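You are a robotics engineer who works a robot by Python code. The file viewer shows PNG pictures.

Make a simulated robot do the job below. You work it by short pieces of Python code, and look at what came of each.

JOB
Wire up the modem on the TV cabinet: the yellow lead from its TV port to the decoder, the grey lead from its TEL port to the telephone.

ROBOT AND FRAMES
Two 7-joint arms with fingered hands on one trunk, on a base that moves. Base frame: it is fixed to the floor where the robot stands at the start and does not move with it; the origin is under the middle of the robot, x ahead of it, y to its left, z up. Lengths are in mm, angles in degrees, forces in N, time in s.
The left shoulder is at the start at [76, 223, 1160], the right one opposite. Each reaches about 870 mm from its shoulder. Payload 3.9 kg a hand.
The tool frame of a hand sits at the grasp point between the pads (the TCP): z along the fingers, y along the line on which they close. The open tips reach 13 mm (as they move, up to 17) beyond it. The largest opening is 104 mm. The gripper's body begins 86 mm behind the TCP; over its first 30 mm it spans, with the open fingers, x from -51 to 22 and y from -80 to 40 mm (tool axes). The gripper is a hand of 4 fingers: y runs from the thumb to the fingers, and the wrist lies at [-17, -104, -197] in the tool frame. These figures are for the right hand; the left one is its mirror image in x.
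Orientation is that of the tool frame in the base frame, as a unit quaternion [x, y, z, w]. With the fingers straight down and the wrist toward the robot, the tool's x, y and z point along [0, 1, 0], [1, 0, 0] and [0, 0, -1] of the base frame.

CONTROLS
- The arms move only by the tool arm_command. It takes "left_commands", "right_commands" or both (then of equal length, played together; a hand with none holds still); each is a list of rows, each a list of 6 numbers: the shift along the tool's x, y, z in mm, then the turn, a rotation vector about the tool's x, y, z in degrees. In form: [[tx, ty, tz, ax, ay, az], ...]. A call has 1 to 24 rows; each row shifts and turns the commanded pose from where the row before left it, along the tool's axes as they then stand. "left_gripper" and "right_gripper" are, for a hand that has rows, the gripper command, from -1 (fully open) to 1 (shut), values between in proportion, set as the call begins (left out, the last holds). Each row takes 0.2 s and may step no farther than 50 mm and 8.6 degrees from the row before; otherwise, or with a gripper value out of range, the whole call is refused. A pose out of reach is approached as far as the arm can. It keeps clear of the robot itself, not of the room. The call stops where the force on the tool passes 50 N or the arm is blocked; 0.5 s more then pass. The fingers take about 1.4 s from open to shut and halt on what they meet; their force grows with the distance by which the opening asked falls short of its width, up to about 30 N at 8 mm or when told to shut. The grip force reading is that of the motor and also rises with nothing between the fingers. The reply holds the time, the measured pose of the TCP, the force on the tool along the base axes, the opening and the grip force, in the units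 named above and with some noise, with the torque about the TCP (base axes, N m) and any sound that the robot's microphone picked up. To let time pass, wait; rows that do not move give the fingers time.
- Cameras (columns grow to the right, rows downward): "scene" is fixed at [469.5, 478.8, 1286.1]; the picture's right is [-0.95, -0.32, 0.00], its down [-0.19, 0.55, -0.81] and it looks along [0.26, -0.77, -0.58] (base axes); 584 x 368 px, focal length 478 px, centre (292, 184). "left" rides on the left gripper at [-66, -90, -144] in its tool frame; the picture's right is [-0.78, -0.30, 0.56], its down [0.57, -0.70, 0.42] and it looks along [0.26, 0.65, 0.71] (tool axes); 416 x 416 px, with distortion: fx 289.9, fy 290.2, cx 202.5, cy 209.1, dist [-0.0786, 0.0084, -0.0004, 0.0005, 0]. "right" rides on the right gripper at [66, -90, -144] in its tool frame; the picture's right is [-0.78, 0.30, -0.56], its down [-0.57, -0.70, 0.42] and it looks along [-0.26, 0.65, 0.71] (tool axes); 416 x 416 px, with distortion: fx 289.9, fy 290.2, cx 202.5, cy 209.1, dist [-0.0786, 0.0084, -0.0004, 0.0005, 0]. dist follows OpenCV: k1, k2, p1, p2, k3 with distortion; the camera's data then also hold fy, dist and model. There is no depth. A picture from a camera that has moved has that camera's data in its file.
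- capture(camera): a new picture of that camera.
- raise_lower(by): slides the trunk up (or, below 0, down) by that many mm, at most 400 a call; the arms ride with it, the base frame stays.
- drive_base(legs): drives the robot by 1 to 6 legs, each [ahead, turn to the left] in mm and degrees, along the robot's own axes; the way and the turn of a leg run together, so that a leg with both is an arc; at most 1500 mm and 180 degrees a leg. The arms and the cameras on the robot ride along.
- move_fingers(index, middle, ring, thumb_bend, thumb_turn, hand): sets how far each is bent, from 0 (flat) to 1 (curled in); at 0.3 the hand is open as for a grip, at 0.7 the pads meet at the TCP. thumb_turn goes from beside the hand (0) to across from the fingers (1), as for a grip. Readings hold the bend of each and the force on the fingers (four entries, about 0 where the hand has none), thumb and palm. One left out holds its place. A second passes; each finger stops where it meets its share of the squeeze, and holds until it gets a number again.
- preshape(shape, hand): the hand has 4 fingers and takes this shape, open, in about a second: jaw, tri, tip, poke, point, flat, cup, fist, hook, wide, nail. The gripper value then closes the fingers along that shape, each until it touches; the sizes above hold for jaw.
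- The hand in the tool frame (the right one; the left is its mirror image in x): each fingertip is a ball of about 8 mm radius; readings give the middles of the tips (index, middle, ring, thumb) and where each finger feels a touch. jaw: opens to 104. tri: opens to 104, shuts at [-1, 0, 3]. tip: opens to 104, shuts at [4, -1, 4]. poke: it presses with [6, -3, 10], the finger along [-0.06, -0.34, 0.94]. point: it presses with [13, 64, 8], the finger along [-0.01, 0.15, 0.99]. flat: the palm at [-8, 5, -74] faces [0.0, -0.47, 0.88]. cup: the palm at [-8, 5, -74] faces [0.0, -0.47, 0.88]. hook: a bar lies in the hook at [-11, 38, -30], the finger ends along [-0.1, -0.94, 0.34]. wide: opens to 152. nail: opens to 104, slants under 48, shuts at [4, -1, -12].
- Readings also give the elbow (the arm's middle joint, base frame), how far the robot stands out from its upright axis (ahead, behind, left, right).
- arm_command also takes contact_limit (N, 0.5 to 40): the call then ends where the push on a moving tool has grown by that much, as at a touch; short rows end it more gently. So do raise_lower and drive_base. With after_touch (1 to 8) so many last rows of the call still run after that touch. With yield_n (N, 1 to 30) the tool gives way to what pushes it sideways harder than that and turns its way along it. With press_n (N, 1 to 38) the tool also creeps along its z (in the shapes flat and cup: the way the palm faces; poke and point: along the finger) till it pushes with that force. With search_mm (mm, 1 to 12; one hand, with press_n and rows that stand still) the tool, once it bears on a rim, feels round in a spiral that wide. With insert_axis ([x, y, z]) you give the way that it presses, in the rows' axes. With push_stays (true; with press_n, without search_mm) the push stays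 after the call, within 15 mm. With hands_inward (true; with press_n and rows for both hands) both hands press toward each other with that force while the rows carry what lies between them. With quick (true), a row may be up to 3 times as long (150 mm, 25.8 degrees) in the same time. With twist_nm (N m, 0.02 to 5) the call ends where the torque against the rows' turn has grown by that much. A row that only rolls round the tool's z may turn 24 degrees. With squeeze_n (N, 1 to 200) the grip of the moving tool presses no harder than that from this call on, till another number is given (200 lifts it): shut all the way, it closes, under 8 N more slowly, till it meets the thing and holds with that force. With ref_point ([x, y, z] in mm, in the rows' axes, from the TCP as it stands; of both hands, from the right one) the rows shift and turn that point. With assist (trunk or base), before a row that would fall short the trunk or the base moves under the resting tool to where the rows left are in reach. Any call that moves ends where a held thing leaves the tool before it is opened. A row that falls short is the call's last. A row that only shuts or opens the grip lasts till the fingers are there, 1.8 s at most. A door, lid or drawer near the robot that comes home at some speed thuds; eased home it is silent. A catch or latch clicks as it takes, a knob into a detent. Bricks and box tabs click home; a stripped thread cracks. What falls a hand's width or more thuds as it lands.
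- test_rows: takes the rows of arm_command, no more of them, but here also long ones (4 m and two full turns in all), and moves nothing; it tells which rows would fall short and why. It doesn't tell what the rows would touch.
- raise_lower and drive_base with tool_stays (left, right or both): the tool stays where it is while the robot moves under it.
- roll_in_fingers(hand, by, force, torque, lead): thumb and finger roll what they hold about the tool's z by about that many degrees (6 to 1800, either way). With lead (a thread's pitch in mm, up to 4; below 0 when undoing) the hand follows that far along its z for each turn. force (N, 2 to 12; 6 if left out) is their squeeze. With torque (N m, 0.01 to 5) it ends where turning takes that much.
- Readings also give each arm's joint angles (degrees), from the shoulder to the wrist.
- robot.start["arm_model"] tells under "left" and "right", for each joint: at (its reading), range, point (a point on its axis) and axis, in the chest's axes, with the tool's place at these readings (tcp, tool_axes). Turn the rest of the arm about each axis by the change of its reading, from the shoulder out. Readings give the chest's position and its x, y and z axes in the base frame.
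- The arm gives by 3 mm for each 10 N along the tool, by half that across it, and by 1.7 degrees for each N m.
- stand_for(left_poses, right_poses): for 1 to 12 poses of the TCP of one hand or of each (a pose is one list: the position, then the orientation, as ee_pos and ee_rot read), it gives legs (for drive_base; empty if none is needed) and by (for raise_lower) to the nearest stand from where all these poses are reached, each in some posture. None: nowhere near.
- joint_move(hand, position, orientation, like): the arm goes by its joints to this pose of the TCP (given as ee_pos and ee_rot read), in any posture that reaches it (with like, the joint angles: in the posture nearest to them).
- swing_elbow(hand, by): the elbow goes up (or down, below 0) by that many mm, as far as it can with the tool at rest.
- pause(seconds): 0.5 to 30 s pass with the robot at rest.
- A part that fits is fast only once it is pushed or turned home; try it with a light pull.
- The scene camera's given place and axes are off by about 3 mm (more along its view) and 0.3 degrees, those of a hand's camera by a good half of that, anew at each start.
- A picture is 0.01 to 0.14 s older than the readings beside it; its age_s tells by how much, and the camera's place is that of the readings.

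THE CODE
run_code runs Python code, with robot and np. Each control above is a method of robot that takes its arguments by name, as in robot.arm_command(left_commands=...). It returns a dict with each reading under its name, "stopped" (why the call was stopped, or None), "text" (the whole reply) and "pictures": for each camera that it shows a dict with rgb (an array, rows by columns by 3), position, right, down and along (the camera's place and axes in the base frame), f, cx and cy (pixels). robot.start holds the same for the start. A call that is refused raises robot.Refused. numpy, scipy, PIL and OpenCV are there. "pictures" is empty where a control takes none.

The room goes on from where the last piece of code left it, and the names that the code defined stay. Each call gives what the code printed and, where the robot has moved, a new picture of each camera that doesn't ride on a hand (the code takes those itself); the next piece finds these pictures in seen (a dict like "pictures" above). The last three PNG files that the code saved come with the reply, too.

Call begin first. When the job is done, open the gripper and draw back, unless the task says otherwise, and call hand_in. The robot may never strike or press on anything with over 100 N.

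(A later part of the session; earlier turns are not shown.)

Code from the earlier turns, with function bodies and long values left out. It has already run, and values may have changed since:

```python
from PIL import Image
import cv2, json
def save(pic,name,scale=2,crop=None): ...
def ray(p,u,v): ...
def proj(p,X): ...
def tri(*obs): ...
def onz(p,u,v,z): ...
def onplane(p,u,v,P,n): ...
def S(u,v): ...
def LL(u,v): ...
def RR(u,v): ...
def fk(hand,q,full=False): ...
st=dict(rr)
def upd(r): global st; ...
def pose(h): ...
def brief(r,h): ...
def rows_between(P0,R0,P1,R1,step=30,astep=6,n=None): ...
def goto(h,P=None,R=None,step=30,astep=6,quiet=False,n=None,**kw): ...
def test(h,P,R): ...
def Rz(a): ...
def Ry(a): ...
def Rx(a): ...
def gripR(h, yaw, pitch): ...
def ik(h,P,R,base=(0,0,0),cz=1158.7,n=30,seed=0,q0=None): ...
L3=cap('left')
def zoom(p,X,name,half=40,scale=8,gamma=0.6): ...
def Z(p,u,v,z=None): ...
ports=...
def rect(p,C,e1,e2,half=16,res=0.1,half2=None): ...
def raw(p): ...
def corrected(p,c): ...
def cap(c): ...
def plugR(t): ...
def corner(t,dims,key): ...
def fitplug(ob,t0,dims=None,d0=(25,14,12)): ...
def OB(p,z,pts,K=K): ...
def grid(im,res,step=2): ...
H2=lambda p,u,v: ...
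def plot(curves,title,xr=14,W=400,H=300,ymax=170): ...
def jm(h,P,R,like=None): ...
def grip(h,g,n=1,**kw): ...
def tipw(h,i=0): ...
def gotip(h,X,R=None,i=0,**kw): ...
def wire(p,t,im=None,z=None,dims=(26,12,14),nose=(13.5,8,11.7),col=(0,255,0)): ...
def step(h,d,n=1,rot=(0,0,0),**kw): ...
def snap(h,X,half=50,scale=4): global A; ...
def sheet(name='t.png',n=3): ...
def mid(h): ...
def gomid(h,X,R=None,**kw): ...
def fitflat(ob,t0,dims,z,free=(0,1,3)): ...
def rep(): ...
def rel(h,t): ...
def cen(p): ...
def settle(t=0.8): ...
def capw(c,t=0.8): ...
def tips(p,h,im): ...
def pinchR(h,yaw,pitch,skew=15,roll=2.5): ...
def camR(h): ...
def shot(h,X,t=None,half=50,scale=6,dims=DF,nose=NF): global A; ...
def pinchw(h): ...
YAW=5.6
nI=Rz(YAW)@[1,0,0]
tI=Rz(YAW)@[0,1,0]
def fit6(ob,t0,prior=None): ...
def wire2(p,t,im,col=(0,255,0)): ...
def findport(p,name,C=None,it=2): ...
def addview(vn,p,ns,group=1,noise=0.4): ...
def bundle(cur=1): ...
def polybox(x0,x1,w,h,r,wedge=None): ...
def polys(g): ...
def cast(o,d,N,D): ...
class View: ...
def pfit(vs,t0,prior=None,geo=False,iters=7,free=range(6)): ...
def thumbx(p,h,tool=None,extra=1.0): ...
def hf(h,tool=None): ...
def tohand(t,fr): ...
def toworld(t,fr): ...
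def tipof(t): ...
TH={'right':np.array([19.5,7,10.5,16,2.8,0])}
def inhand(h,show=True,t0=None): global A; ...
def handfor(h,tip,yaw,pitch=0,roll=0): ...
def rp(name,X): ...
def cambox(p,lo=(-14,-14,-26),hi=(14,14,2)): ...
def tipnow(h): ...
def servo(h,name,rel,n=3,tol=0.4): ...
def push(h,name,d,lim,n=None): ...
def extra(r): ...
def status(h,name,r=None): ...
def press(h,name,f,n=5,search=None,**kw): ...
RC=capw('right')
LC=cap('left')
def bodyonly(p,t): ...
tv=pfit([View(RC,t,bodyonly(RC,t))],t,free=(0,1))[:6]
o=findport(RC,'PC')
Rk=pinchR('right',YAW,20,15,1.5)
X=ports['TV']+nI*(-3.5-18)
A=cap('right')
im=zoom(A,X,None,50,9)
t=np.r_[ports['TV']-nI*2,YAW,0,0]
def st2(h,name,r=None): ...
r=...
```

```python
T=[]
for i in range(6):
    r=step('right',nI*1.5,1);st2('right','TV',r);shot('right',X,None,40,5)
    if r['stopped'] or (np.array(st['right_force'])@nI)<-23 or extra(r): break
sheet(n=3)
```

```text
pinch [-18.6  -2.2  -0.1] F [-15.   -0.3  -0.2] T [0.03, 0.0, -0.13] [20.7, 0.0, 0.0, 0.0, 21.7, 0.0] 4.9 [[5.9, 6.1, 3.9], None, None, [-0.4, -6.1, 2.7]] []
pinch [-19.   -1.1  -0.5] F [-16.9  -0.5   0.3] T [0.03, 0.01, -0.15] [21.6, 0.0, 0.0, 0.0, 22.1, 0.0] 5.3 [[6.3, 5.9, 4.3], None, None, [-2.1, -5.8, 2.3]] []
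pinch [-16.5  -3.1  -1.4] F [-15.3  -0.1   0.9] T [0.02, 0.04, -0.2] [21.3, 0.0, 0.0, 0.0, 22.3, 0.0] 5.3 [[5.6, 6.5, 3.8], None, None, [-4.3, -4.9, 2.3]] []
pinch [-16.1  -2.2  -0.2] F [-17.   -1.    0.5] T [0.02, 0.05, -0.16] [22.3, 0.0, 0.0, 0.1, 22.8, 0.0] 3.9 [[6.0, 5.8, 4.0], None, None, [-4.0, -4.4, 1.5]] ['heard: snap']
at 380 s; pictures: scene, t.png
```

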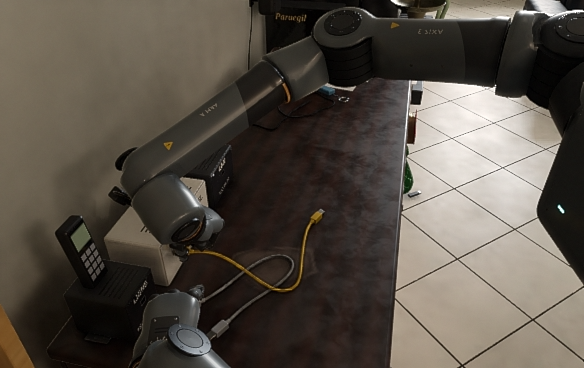

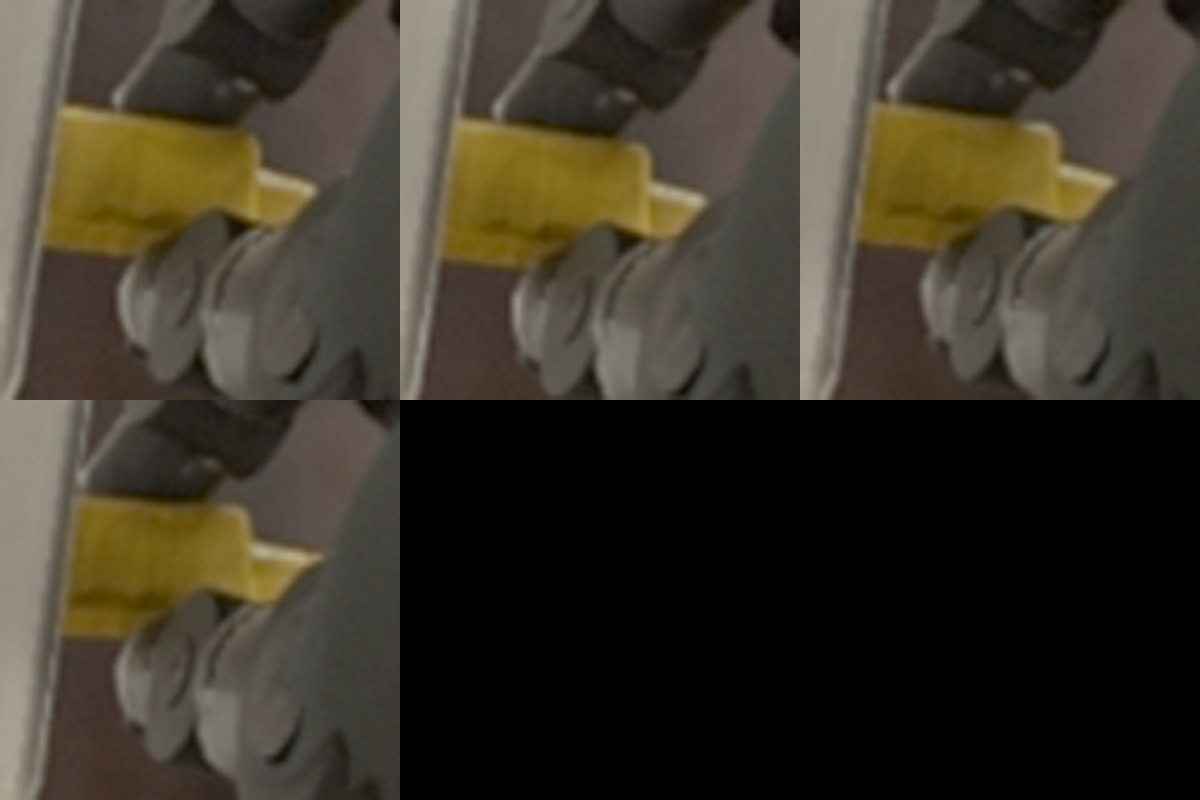

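```python
r=step('right',nI*1,1);st2('right','TV',r)
for i in range(12):
    f=np.array(st['right_force'])@nI
    if f>3.5: break
    r=step('right',-nI*(3 if f<-8 else 1.5),1);st2('right','TV',r)
r=step('right',nI*1.5,1);st2('right','TV',r)
def release(h):
    r=grip(h,0.4,4)
    gomid(h,pinchw(h)-nI*8+[0,0,8],quiet=True,step=4)
    gomid(h,pinchw(h)-nI*15+[0,0,40],quiet=True,step=10)
release('right')
gomid('right',(775,-70,790),pinchR('right',YAW+10,20),quiet=True)
RC2=capw('right');_=zoom(RC2,ports['TV']-nI*15,'z1.png',40,10)
tv=pfit([View(RC2,t,bodyonly(RC2,t))],t,free=(0,1))[:6];print(rp('TV',tv[:3]))
o=findport(RC2,'PC');print(proj(RC2,ports['PC']),o[0],o[1])
```

```text
pinch [-15.4  -3.9  -0. ] F [-16.1  -0.8  -0.8] T [-0.02, 0.06, -0.22] [21.2, 0.0, 0.0, 0.0, 21.6, 0.0] 4.3 [[6.3, 6.1, 4.0], None, None, [-5.1, -3.7, 2.2]] []
pinch [-15.8  -4.   -0. ] F [-11.1  -1.6  -0.3] T [-0.02, 0.06, -0.16] [21.4, 0.0, 0.1, 0.1, 21.8, 0.0] 4.3 [[6.0, 6.2, 3.0], None, None, [-4.8, -4.4, 1.9]] []
pinch [-16.6  -2.5  -0.9] F [-7.4 -0.6  0.6] T [0.01, 0.01, -0.12] [22.0, 0.0, 0.0, 0.0, 23.0, 0.0] 4.4 [[6.1, 5.6, 4.1], None, None, [-3.6, -4.6, 1.3]] []
pinch [-16.7  -2.4  -0.9] F [-5.4 -1.3  1.9] T [-0.01, 0.06, -0.12] [22.7, 0.1, 0.0, 0.0, 22.6, 0.0] 4.4 [[5.6, 5.8, 4.3], None, None, [-4.1, -4.9, 1.4]] []
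pinch [-15.8  -2.6  -2.5] F [-2.5 -0.3  0.7] T [0.03, -0.05, -0.1] [22.8, 0.1, 0.0, 0.1, 22.8, 0.0] 4.1 [[6.2, 6.6, 3.2], None, None, [-3.6, -4.6, 2.2]] []
pinch [-17.7  -2.3  -1. ] F [0.4 0.5 0.6] T [0.01, -0.03, -0.06] [23.7, 0.0, 0.0, 0.0, 24.1, 0.1] 4.3 [[6.4, 5.6, 4.2], None, None, [-3.6, -5.8, 1.8]] []
pinch [-17.9  -2.1  -1.3] F [ 1.9 -0.6  1.1] T [-0.01, -0.01, -0.04] [24.5, 0.0, 0.0, 0.0, 23.8, 0.0] 4.3 [[5.9, 6.2, 3.7], None, None, [-2.7, -5.7, 2.0]] []
pinch [-17.6  -3.2  -1.6] F [ 5.5 -0.5  1. ] T [0.0, -0.02, -0.05] [24.6, 0.1, 0.1, 0.1, 23.6, 0.2] 4.3 [[6.4, 5.7, 3.9], None, None, [-1.5, -5.4, 2.4]] []
pinch [-17.4  -3.3  -1.7] F [ 2.1 -0.9  1.1] T [-0.01, -0.02, -0.02] [23.6, 0.1, 0.0, 0.0, 23.3, 0.0] 4.3 [[6.3, 6.1, 3.7], None, None, [-1.9, -6.1, 2.0]] []
z1.png origin 30 266 scale 10
fit [857.4 -34.7 706.1   5.6   0.    0. ] sd [0.1 0.1] it 3 rms 4.7
[-1.6 -0.6  0. ]
[ 87.6 238. ] [ 87.7 238.9] [-0.   1.6 11.2  7.1  2. ]
at 394 s; pictures: scene, z1.png, fit.png
```

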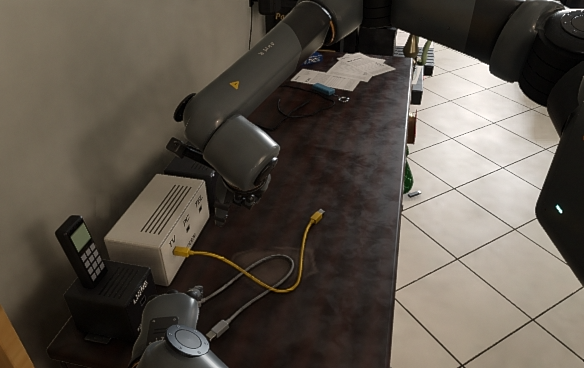

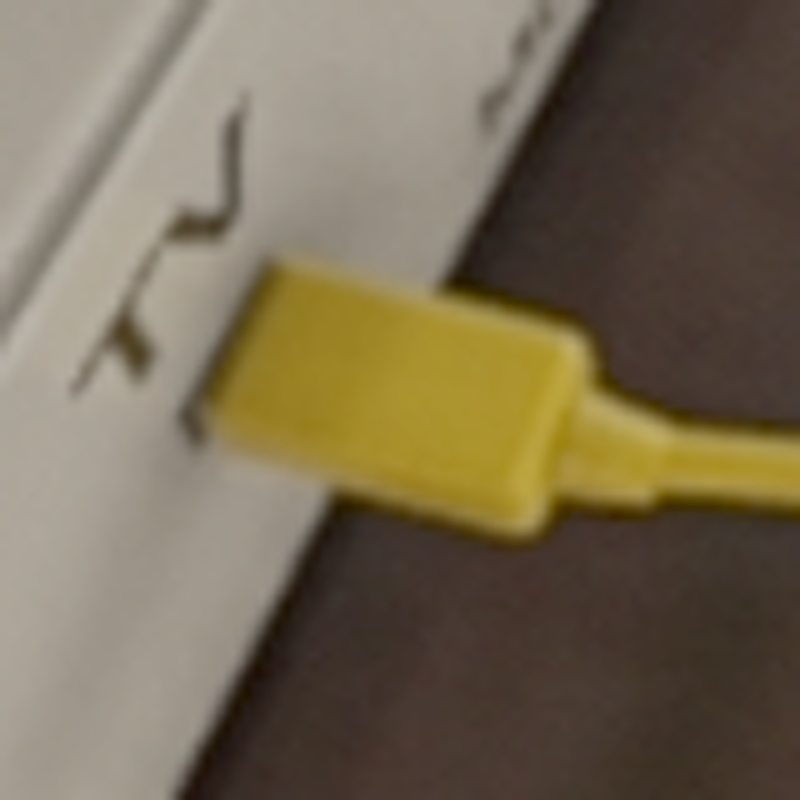

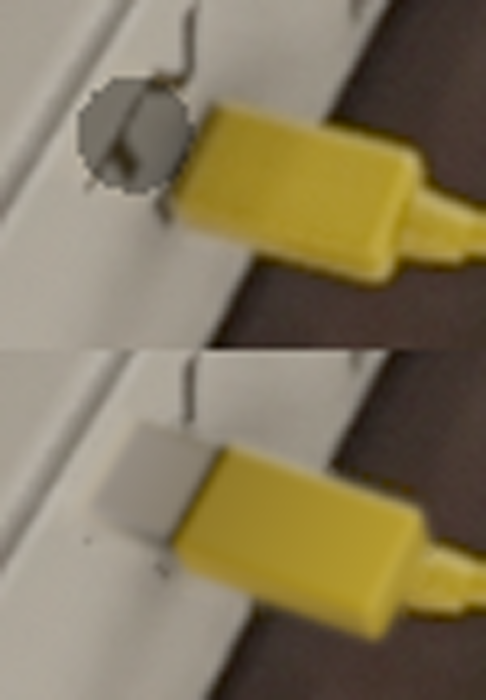

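```python
cpR,cRR=(lambda p:(p['tool'][1].T@(p['position']-p['tool'][0]),p['tool'][1].T@np.c_[p['right'],p['down'],p['along']]))(RC2)
def camgo(h,C,R,**kw):
    cp=cpR if h=='right' else camR('left')[0]
    return goto(h,np.array(C)-R@cp,R,**kw)
Rv=pinchR('right',YAW+5,0,15,10)
camgo('right',ports['TV']-nI*4+tI*25+[0,0,190],Rv);RD=capw('right');save(RD,'r.png')
im=zoom(RD,ports['TV']-nI*15,None,36,11);im2=wire2(RD,np.r_[ports['TV']-nI*.7,YAW,0,0],im.copy());Image.fromarray(np.hstack([im,im2])).save('z1.png')
```

```text
t=398.0 stop=None pos=[ 787.6 -118.   769.3] F=[-0.2  0.1  0.6] T=[0.01, 0.02, -0.01] open=33.6 gf=0.0 ff=[0.0, 0.1, 0.1, 0.0, 0.0, 0.0] q=[85.5, 56.6, -99.0, 76.0, -102.2, 106.6, -31.1]
   >> right joints allow a turn about the tool's z of: [210.0, -130.0]
   err [ 1.5 -0.8 -1.1] 0.5
at 399 s; pictures: scene, r.png, z1.png
```

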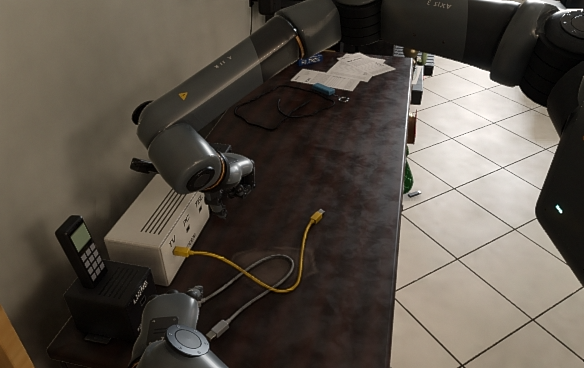

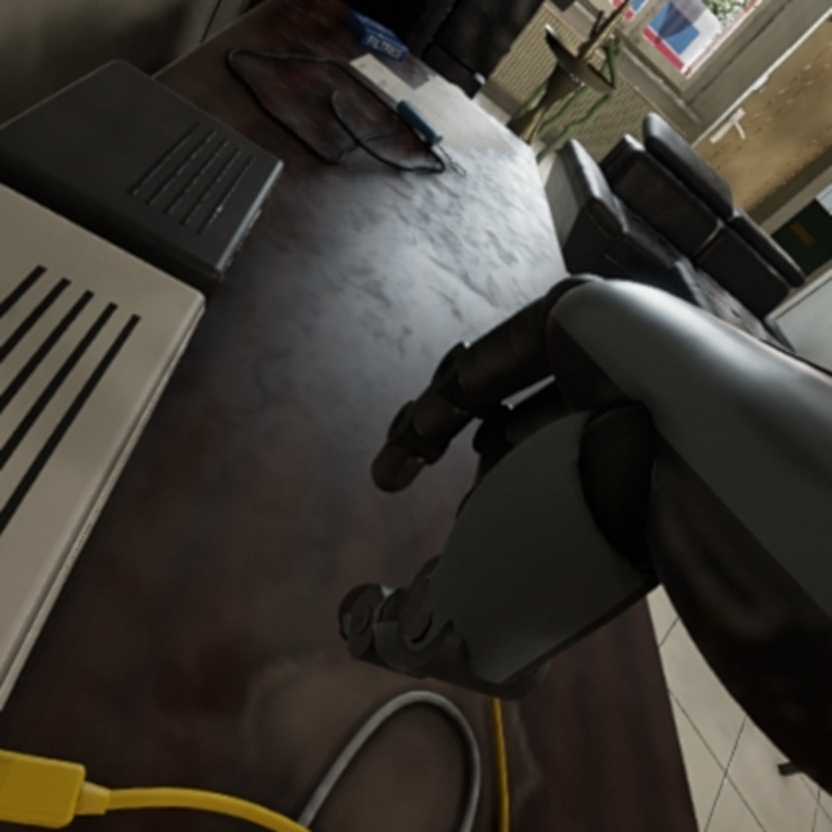

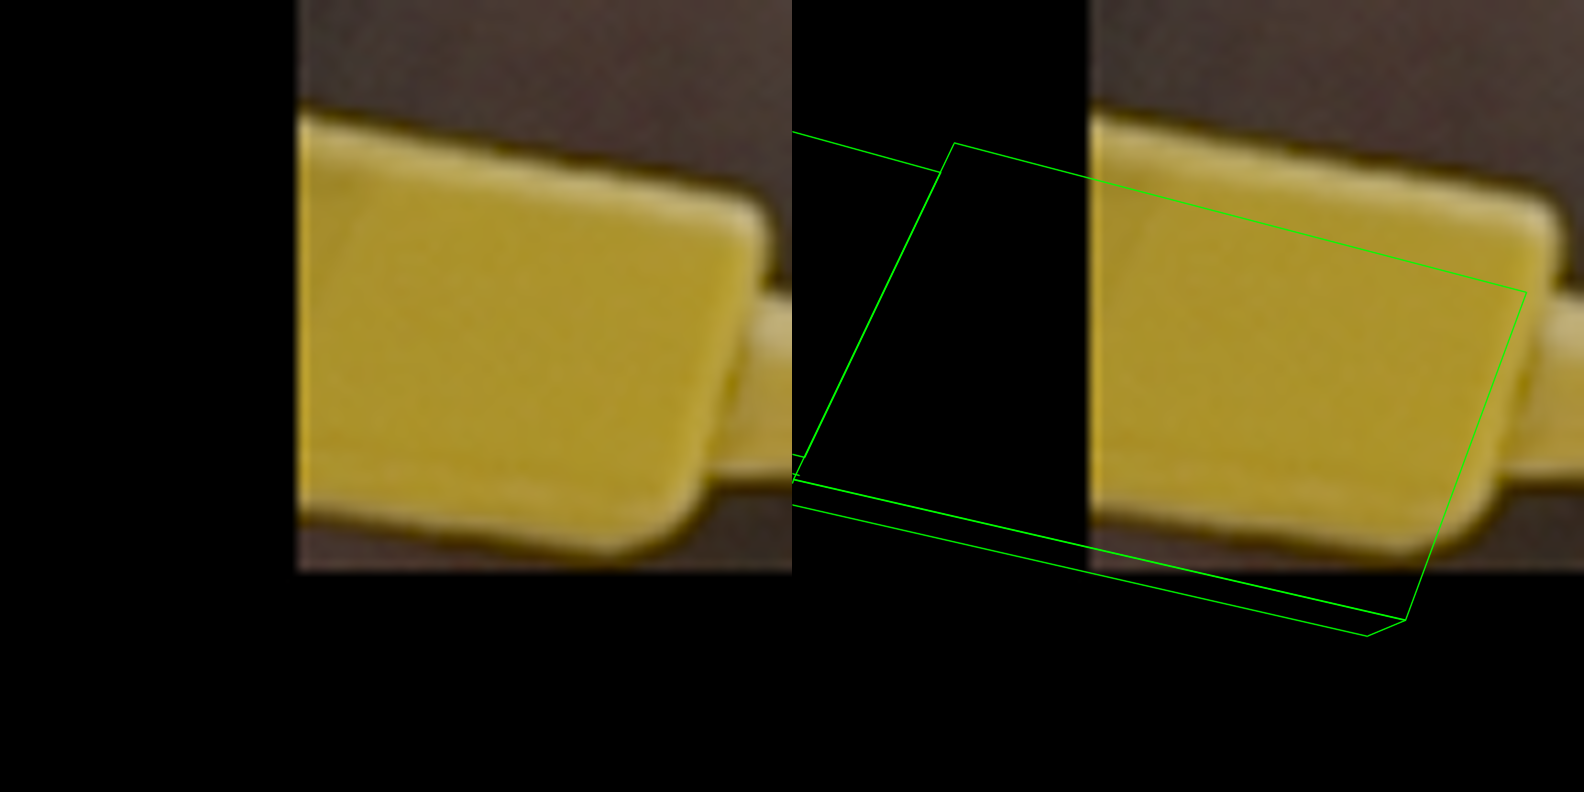

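```python
Rv=pinchR('right',YAW+12,0,15,-8)
print(test('right',ports['TV']-nI*5+tI*55+[0,0,205]-Rv@cpR,Rv))
camgo('right',ports['TV']-nI*5+tI*55+[0,0,205],Rv);RD=capw('right');save(RD,'r.png')
im=zoom(RD,ports['TV']-nI*15,None,36,11);im2=wire2(RD,np.r_[ports['TV']-nI*.7,YAW,0,0],im.copy());Image.fromarray(np.hstack([im,im2])).save('z1.png')
```

```text
every row is in reach
right fingertips at the last pose, as now bent (base frame): [[792.0, -72.0, 756.0], [773.0, -54.0, 810.0], [754.0, -53.0, 819.0], [780.0, -26.0, 765.0]]
t=403.2 stop=None pos=[783.2 -52.  764. ] F=[ 0.1 -0.7  0.3] T=[0.0, 0.02, -0.03] open=33.6 gf=0.1 ff=[0.0, 0.0, 0.1, 0.0, 0.0, 0.0] q=[83.1, 58.5, -92.2, 77.8, -95.8, 96.7, -37.4]
   >> right joints allow a turn about the tool's z of: [220.0, -110.0]
   err [0.5 1.4 1.4] 0.6
at 404 s; pictures: scene, r.png, z1.png
```

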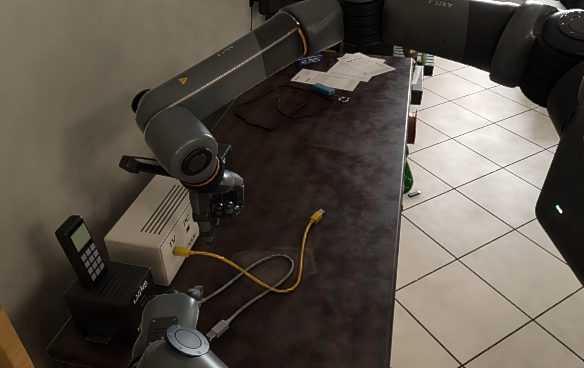

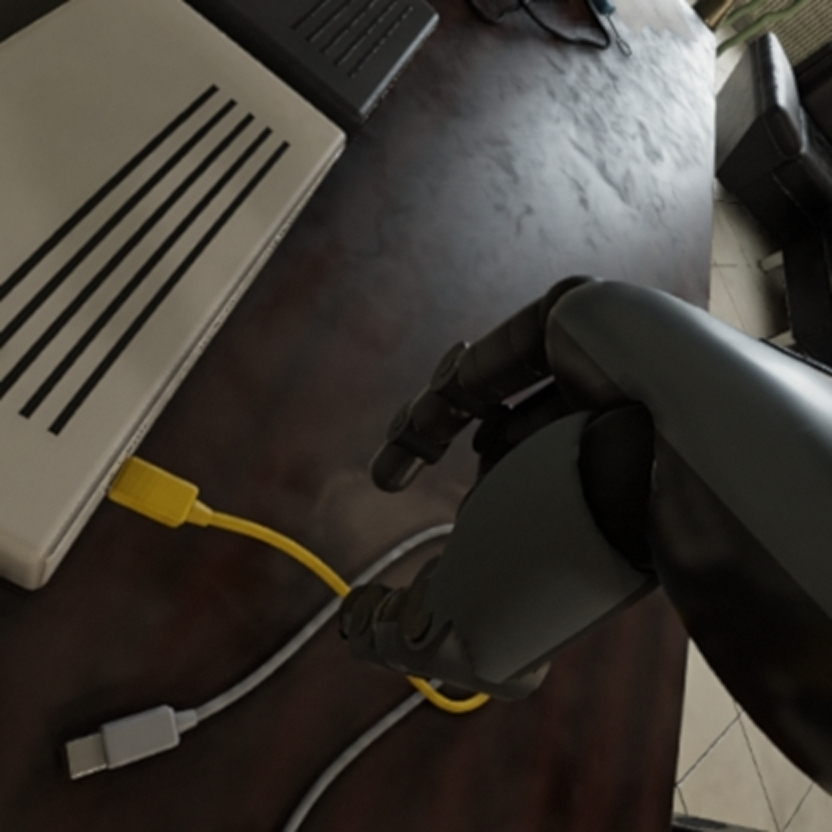

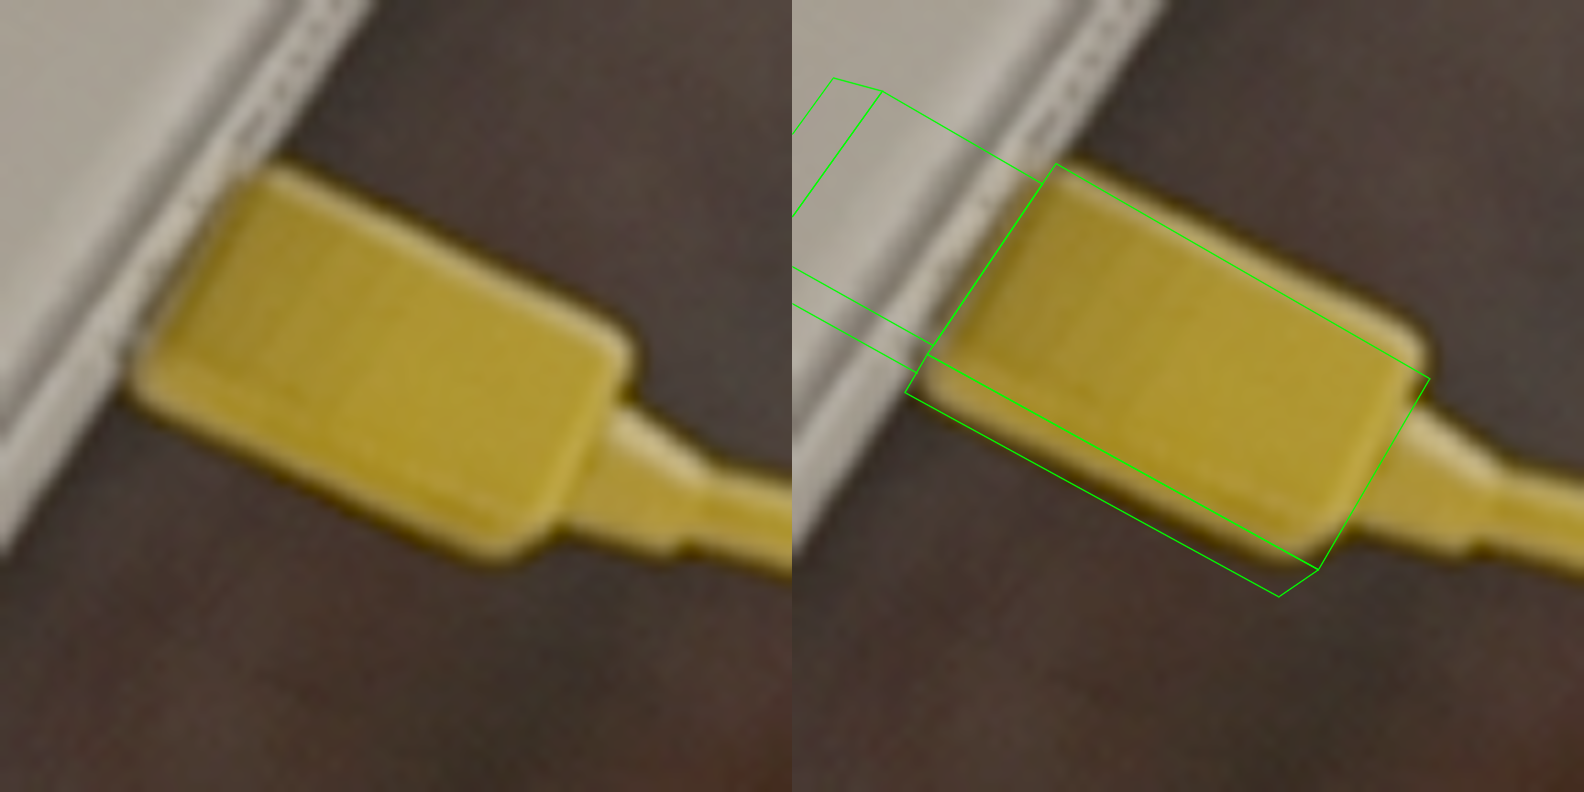

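```python
S4=cap('scene');Y=onz(S4,319,215,660);print(Y,onz(S4,323,210,660),onz(S4,313,224,660))
gomid('right',(720,-200,820),pinchR('right',-30,15),quiet=True)
P=Y+[-10,-10,90];R=pinchR('right',-85,10,10,1.5)
print(test('right',P,R))
goto('right',P,R);A1=capw('right');save(A1,'r.png');_=zoom(A1,Y,'z1.png',40,10)
```

```text
[ 662.7 -267.4  660. ] [ 659.5 -286.1  660. ] [ 665.9 -235.8  660. ]
every row is in reach
right fingertips at the last pose, as now bent (base frame): [[629.0, -286.0, 747.0], [657.0, -259.0, 793.0], [662.0, -239.0, 797.0], [676.0, -279.0, 747.0]]
t=411.1 stop=None pos=[ 652.4 -277.5  751.2] F=[-0.4  0.2 -0.1] T=[0.01, 0.01, 0.02] open=33.6 gf=0.0 ff=[0.0, 0.1, 0.1, 0.1, 0.1, 0.0] q=[66.1, 92.4, -94.2, 89.5, -65.9, 96.0, 32.8]
   >> right joints allow a turn about the tool's z of: [130.0, -200.0]
   err [-0.3 -0.1  1.2] 0.5
z1.png origin 122 284 scale 10
at 412 s; pictures: scene, r.png, z1.png
```

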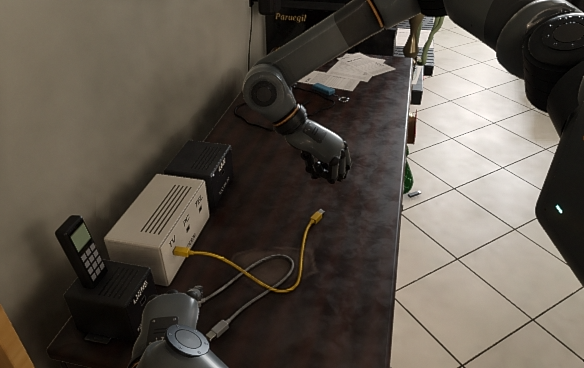

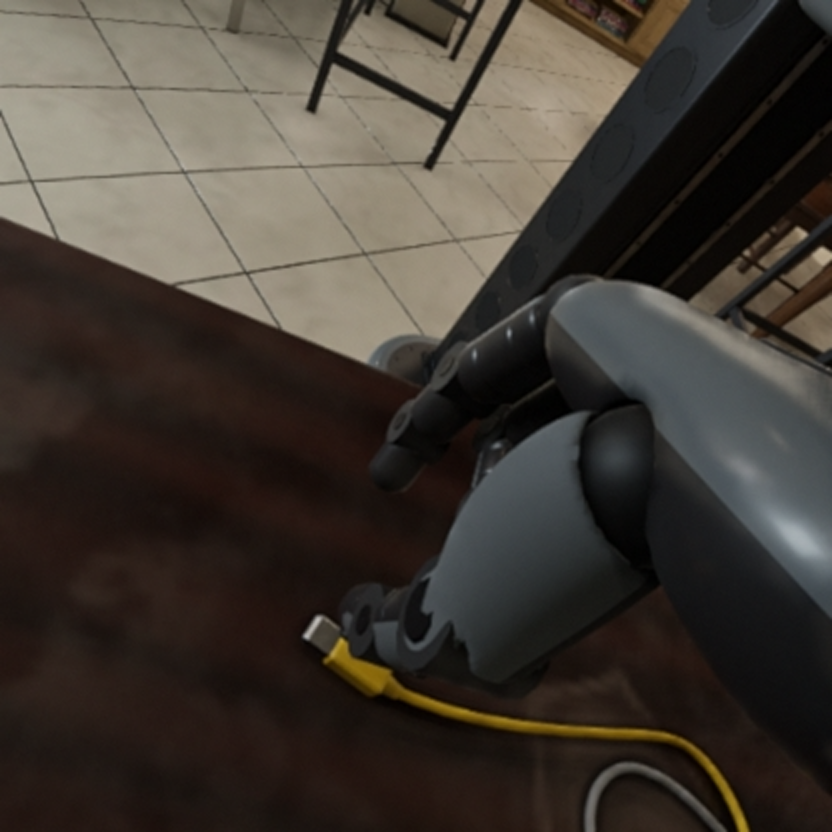

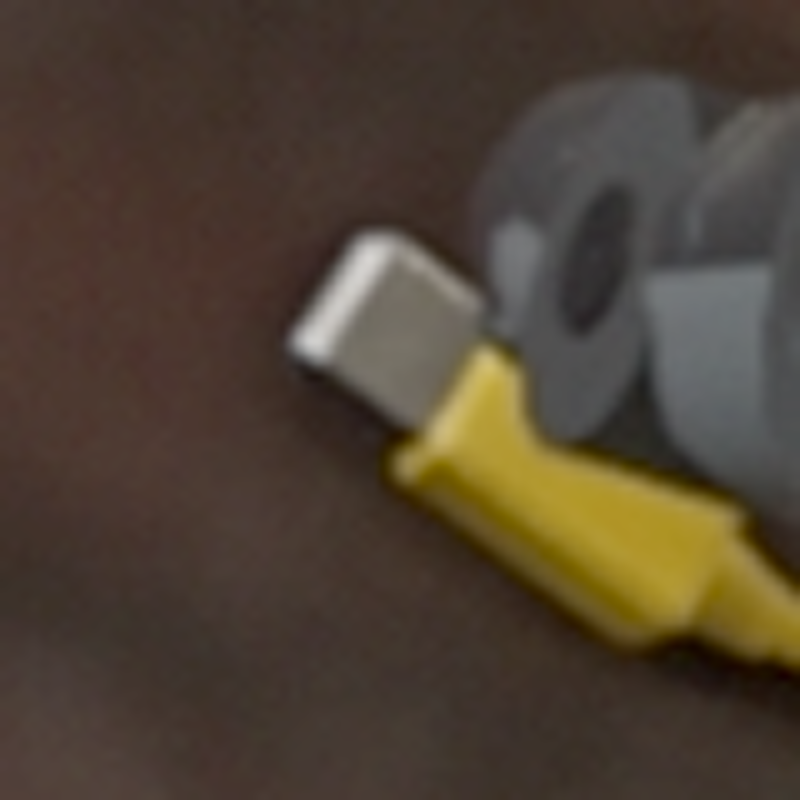

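```python
def nailopen(h):
    upd(robot.preshape(shape='nail',hand=h));grip(h,0.5,6);grip(h,0.5,2);settle(.5);print(st[h+'_opening'],st[h+'_fingertips'])
nailopen('right')
ZP=659.6
f0=onz(*Z(A1,450,395),ZP+6);r0=onz(*Z(A1,715,570),ZP+6);yaw=np.degrees(np.arctan2(*(f0-r0)[1::-1]));t=np.r_[f0[:2],ZP,yaw,0,0];print(t)
X=t[:3]+Rz(yaw)@[-18,0,0];Rk=pinchR('right',yaw,5,13,1.5)
gomid('right',X+[0,0,32],Rk,step=10)
A=capw('right');y2=pfit([View(A,t,thumbx(A,'right',extra=3))],t,free=(0,1,3,5))[:6];print(rel('right',y2))
```

```text
26.3 [[9.2, 18.3, -12.8], [-11.1, -2.0, -44.7], [-31.1, -7.5, -53.9], [1.3, -21.7, -13.6]]
[ 662.7 -265.1  659.6 -102.3    0.     0. ]
t=421.5 stop=None pos=[ 665.6 -244.1  675.2] F=[0.2 1.1 0.5] T=[0.0, 0.03, -0.01] open=26.3 gf=0.1 ff=[0.0, 0.1, 0.0, 0.0, 0.0, 0.0] q=[58.2, 84.9, -96.4, 79.9, -51.7, 81.1, 38.5]
   >> right joints allow a turn about the tool's z of: [250.0, -220.0]
   err [-1.  -1.  -2.8] 0.4
fit [ 659.6 -264.6  659.6 -104.2    0.    -2.3] sd [0.  0.  0.1 0.5] it 6 rms 4.8
[array([-16.6, -20.1,  28.5]), array([-16.9,  20.7,  30.2])]
at 423 s; pictures: scene, fit.png
```

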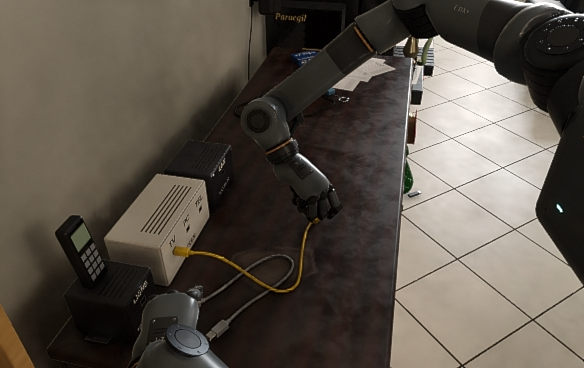

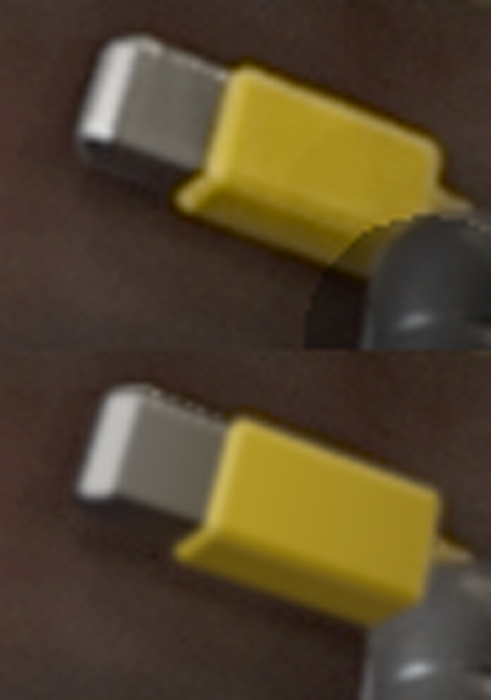

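```python
def pick(h,t,back=18,pitch=3):
    X=t[:3]+Rz(t[3])@[-back,0,0];Rk=pinchR(h,t[3],pitch,14,1.0)
    gomid(h,X+[0,0,14],Rk,step=8,quiet=True);settle()
    for i in range(2):
        e=X+[0,0,9]-pinchw(h)
        step(h,e,2);settle()
    print(rel(h,t))
    step(h,(0,0,-2),5,press_n=3);r=step(h,(0,0,0),4,press_n=3);print('down',rel(h,t),st[h+'_finger forces'],st[h+'_force'])
def shut(h,t):
    r=grip(h,1,1,squeeze_n=5,press_n=3);print('shut',rel(h,t),st[h+'_finger forces'],st[h+'_opening'],extra(r))
    r=grip(h,1,4,squeeze_n=15)
    r=step(h,(0,0,32),4);settle();print('lift',st[h+'_finger forces'],st[h+'_opening'],st.get(h+'_touch'),extra(r))
pick('right',y2)
T=[];shot('right',y2[:3]-Rz(y2[3])@[8,0,0],y2)
shut('right',y2)
shot('right',pinchw('right')+Rz(y2[3])@[10,0,0]);sheet(n=2)
```

```text
[array([-19.6, -20.9,   8.6]), array([-17.5,  19.8,  10.5])]
down [array([-19.7, -21.7,   1.9]), array([-16.6,  20.1,   3.2])] [0.7, 0.0, 0.1, 0.1, 3.2, 0.0] [-0.2, -1.3, 3.8]
shut [array([-18.9, -16.3,   3.6]), array([-17.6,  14.2,   4.6])] [0.8, 0.0, 0.1, 0.1, 1.6, 0.0] 16.8 []
lift [13.6, 0.0, 0.1, 0.0, 13.0, 0.1] 7.5 [[6.2, 3.5, -11.6], None, None, [1.4, -9.2, -14.2]] []
at 437 s; pictures: scene, t.png
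```

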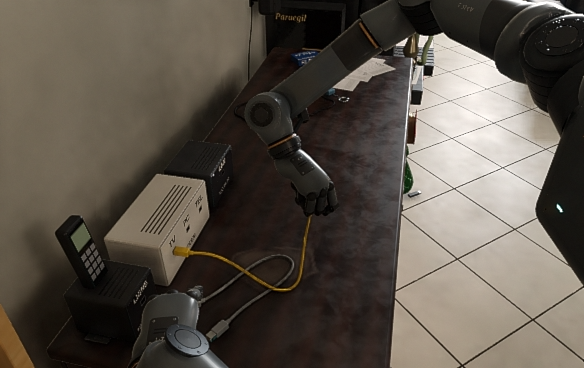

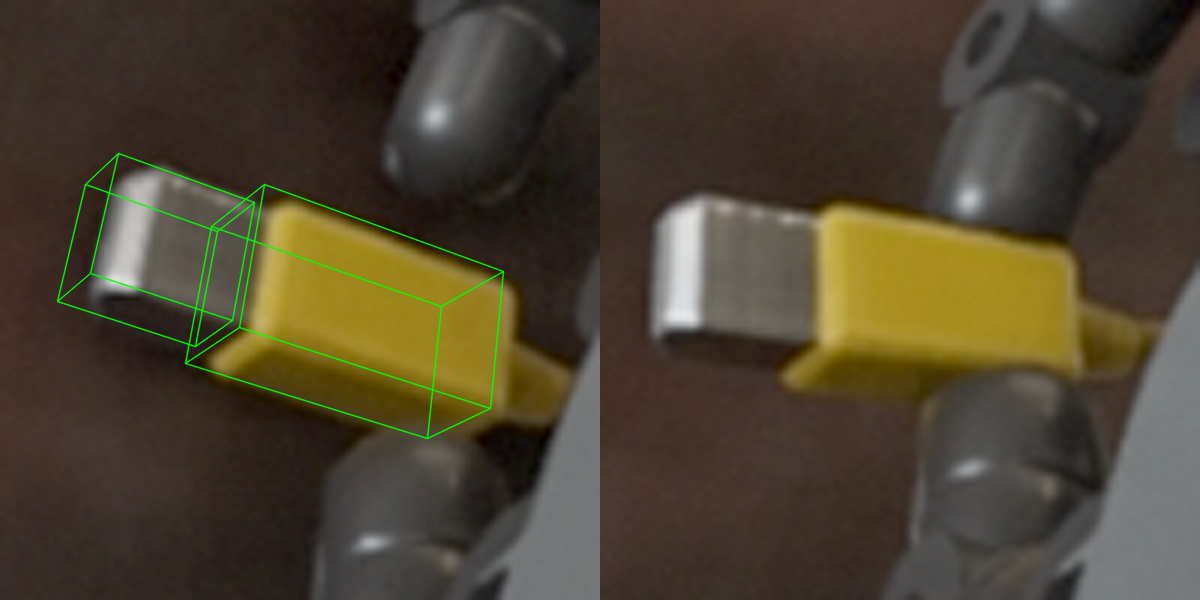

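```python
z=A['_z'];ob=OB(A,z,[(222,198),(480,248),(478,385),(218,342),(175,385),(105,195),(102,325)],['frt','rrt','rlt','flt','flb','nrt','nlt'])
fr=hf('right',A['tool']);t=fit6(ob,toworld(np.array([18,8,10,25,0,0.]),fr));print(tohand(t,fr))
w=inhand('right',t0=tohand(t,fr));print(st['right_fingertips'])
```

```text
[ 661.  -262.6  690.3  -97.4    5.3   -0.6] sd [0.7 1.  1.9 1.  1.9 2.2] res [ 0.5  0.4 -0.6 -0.1  0.6 -0.1  0.2  0.4 -0.1 -0.3  0.1  0.2 -1.  -0.7]
[19.7  6.7  6.3 21.3  8.1  0.8]
fit [20.   7.1  6.9 20.8  8.5  4.5] sd [0.  0.1 0.1 0.2 0.3 0.4] it 6 rms 4.9
hand tip [32.3 11.8  4.9] world [ 661.2 -263.1  690.8  -97.9    5.7    3.1] tip [ 659.4 -276.2  689.5]
[[7.7, 8.0, -11.6], [-11.4, -2.1, -57.3], [-29.8, -4.2, -63.5], [0.0, -14.9, -13.6]]
at 440 s; pictures: scene, fit.png
```

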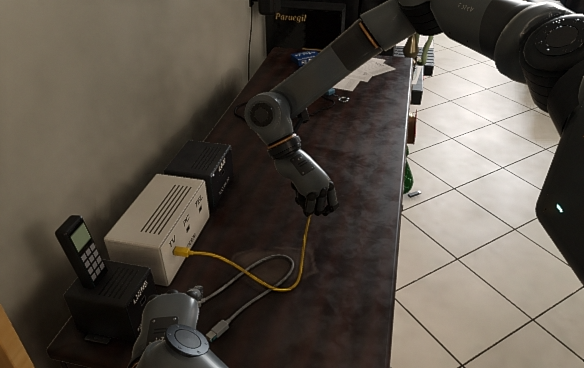

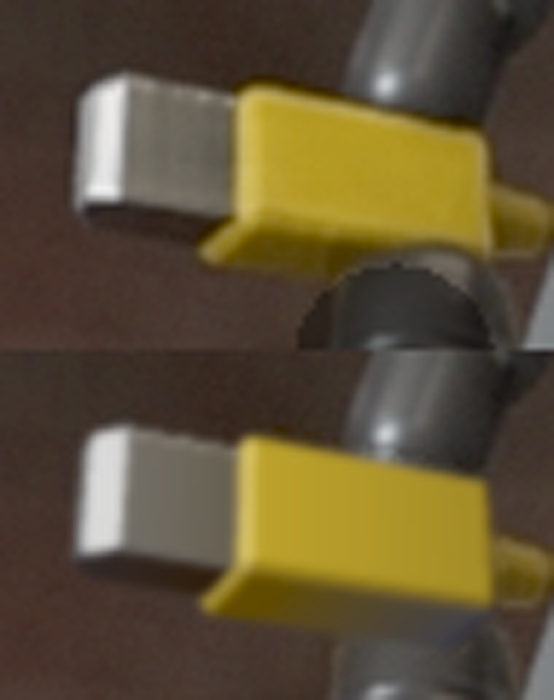

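```python
grip('right',1,4,squeeze_n=22)
gomid('right',(700,-285,730),pinchR('right',-60,8,20,1),step=10,astep=4,quiet=True)
gomid('right',(750,-290,725),pinchR('right',0,8,20,1),step=10,astep=4,quiet=True)
VQ=[]
for P,yaw,pit in[((765,-300,715),45,12),((770,-285,712),25,12)]:
    gomid('right',P,pinchR('right',yaw,pit,20,1),step=10,astep=4,quiet=True);VQ.append(capw('right',1.2))
Image.fromarray(np.hstack([cv2.resize(p['rgb'],None,fx=2,fy=2,interpolation=cv2.INTER_CUBIC) for p in VQ])).save('t.png')
for p in VQ:
    o=findport(p,'LAN');print(proj(p,ports['LAN']),o[0],o[1],o[2])
w=inhand('right')
```

```text
[ 51.8 133.6] [ 55.1 136.4] [ 2.3  3.7 12.2  8.3  0.8] 2.3101073216656576
[ 28.4 156. ] [ 29.4 156.6] [ 0.7  1.2 12.1  8.2  0.8] 2.722862302027077
fit [21.5  7.9  6.3 18.9  6.7  1.2] sd [0.1 0.1 0.1 0.3 0.5 0.5] it 6 rms 4.1
hand tip [34.  12.1  4.8] world [ 786.5 -277.3  708.2   24.    -5.6    0.9] tip [ 798.6 -271.9  709.5]
at 459 s; pictures: scene, t.png, fit.png
```

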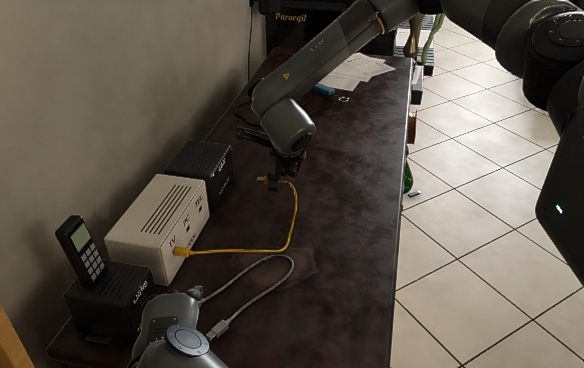

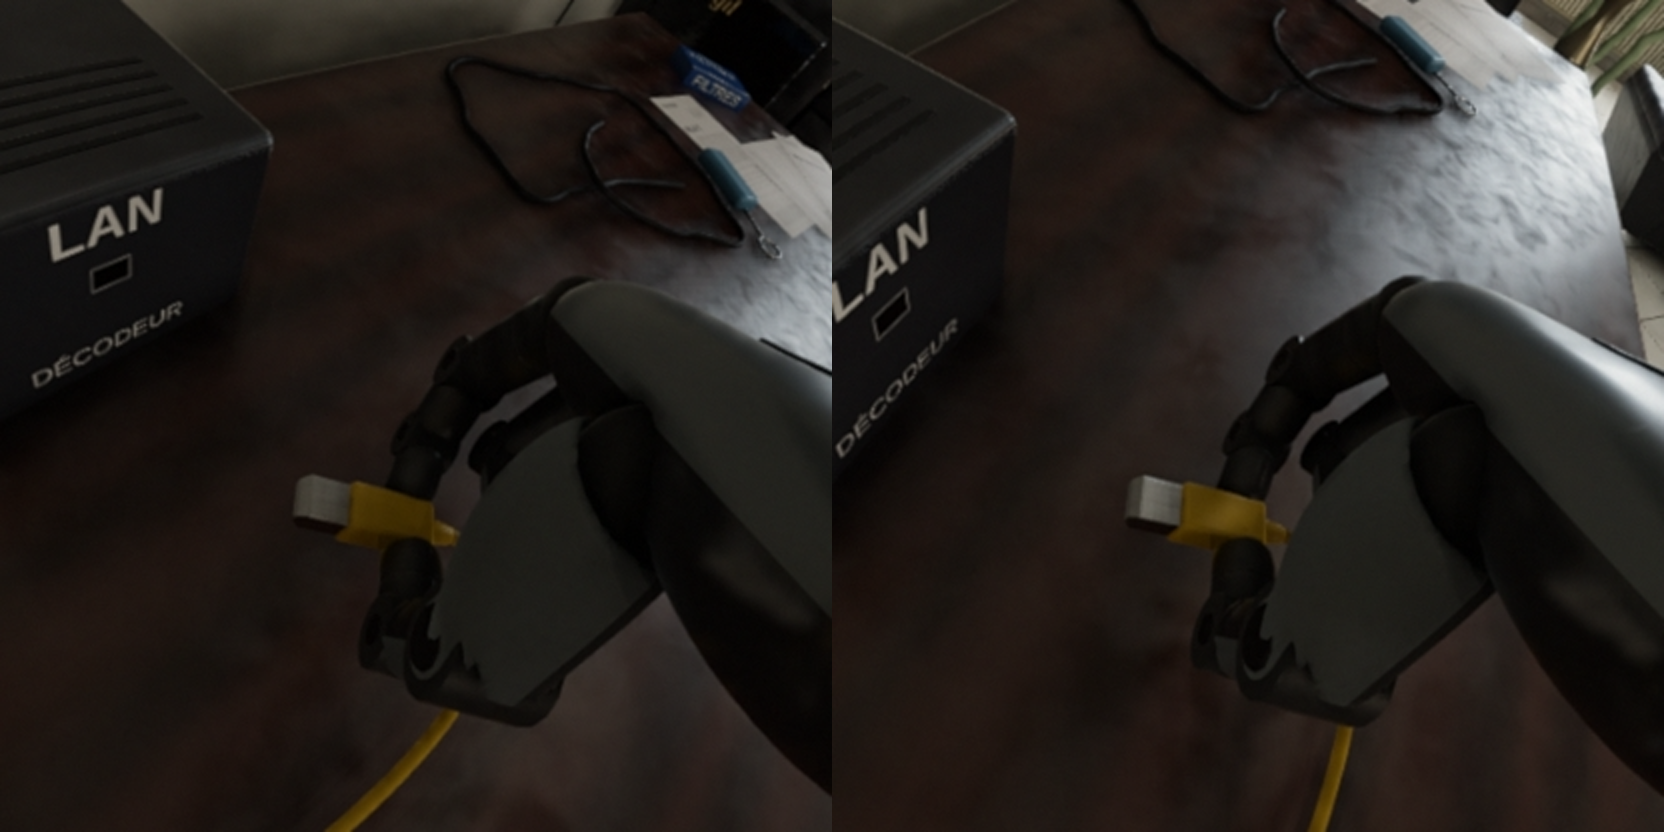

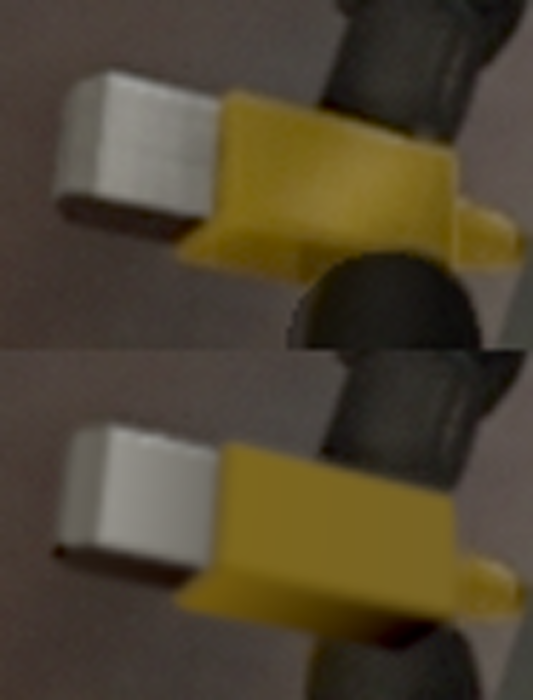

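```python
def edgeyaw(p,a,b,z):
    d=onz(*H2(p,*a),z)-onz(*H2(p,*b),z);return np.degrees(np.arctan2(-d[0],d[1]))
print('decoder',edgeyaw(VQ[0],(0,208),(268,143),738),edgeyaw(VQ[0],(50,262),(163,222),717),edgeyaw(VQ[0],(33,388),(184,313),670),edgeyaw(RD,(360,120),(438,22),738))
print('phone',edgeyaw(L3,(300,303),(375,238),717),edgeyaw(L3,(390,352),(458,295),670))
P,R=handfor('right',ports['LAN']-nI*45,YAW);goto('right',P,R,step=8,astep=3,quiet=True)
w=inhand('right');print('tip rel port',rp('LAN',tipof(w)));save(A,'r.png')
```

```text
decoder 0.8342370448044949 3.524080346939199 4.6844702837354895 4.959677886890792
phone 0.36905784123245294 2.6666641895861263
fit [21.5  5.9  5.8 18.8  6.8  1.2] sd [0.  0.1 0.1 0.2 0.3 0.3] it 6 rms 4.9
hand tip [34.  10.2  4.2] world [ 824.3 -289.5  704.     5.4    0.3   -0.2] tip [ 837.6 -288.3  704. ]
tip rel port [-46.6  -2.3  -2.6]
at 465 s; pictures: scene, fit.png, r.png
```

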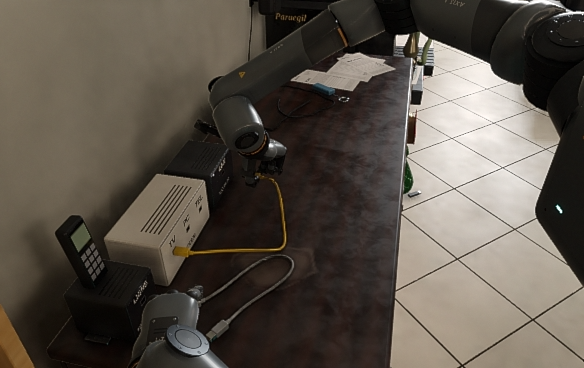

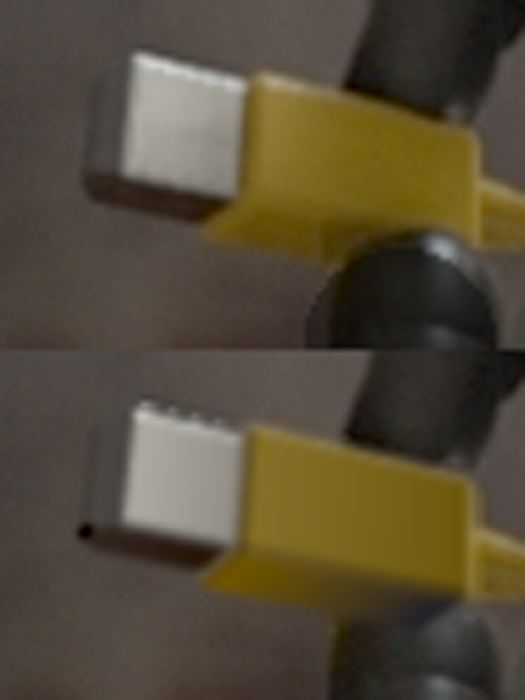

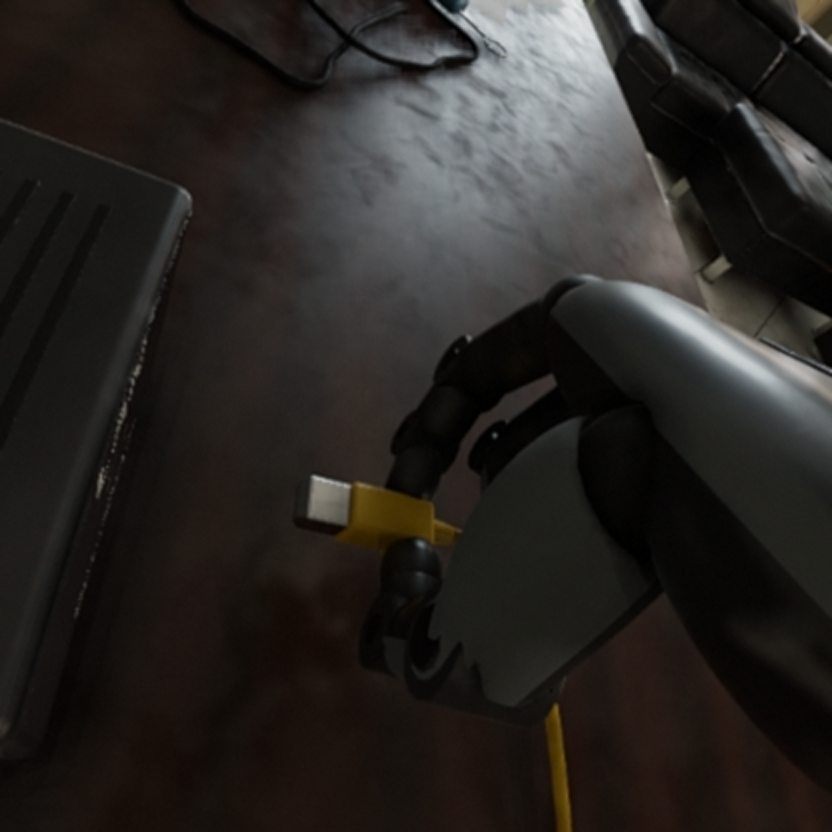

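```python
print('decoder yaw',edgeyaw(A,(8,740),(186,222),736),edgeyaw(A,(0,450),(105,208),738))
TH['right']=np.array([21.5,7,6.1,19,6.8,1.2])
P,R=handfor('right',ports['LAN']-nI*12,YAW-0.5);goto('right',P,R,step=4,astep=3,contact_limit=3,quiet=True);settle()
servo('right','LAN',(-5,0,0))
r=step('right',nI*11,11,contact_limit=3);settle(.6);status('right','LAN',r)
```

```text
decoder yaw 4.9970075987799785 6.748207041000471
at [-5.1  1.1 -0.1]
tip [-1.1 -0.7  0.4] F [ 0.  -0.9  0. ] T [0.01, -0.03, -0.01] [20.9, 0.0, 0.0, 0.1, 19.5, 0.1] 7.4 [[6.8, 3.8, -12.8], None, None, [1.8, -8.8, -13.6]] ["stopped in row 9 (right hand): the force on the tool changed by as much as was asked; the commanded pose now lies on the row's line, as far along as the tool got"]
at 477 s; pictures: scene
```

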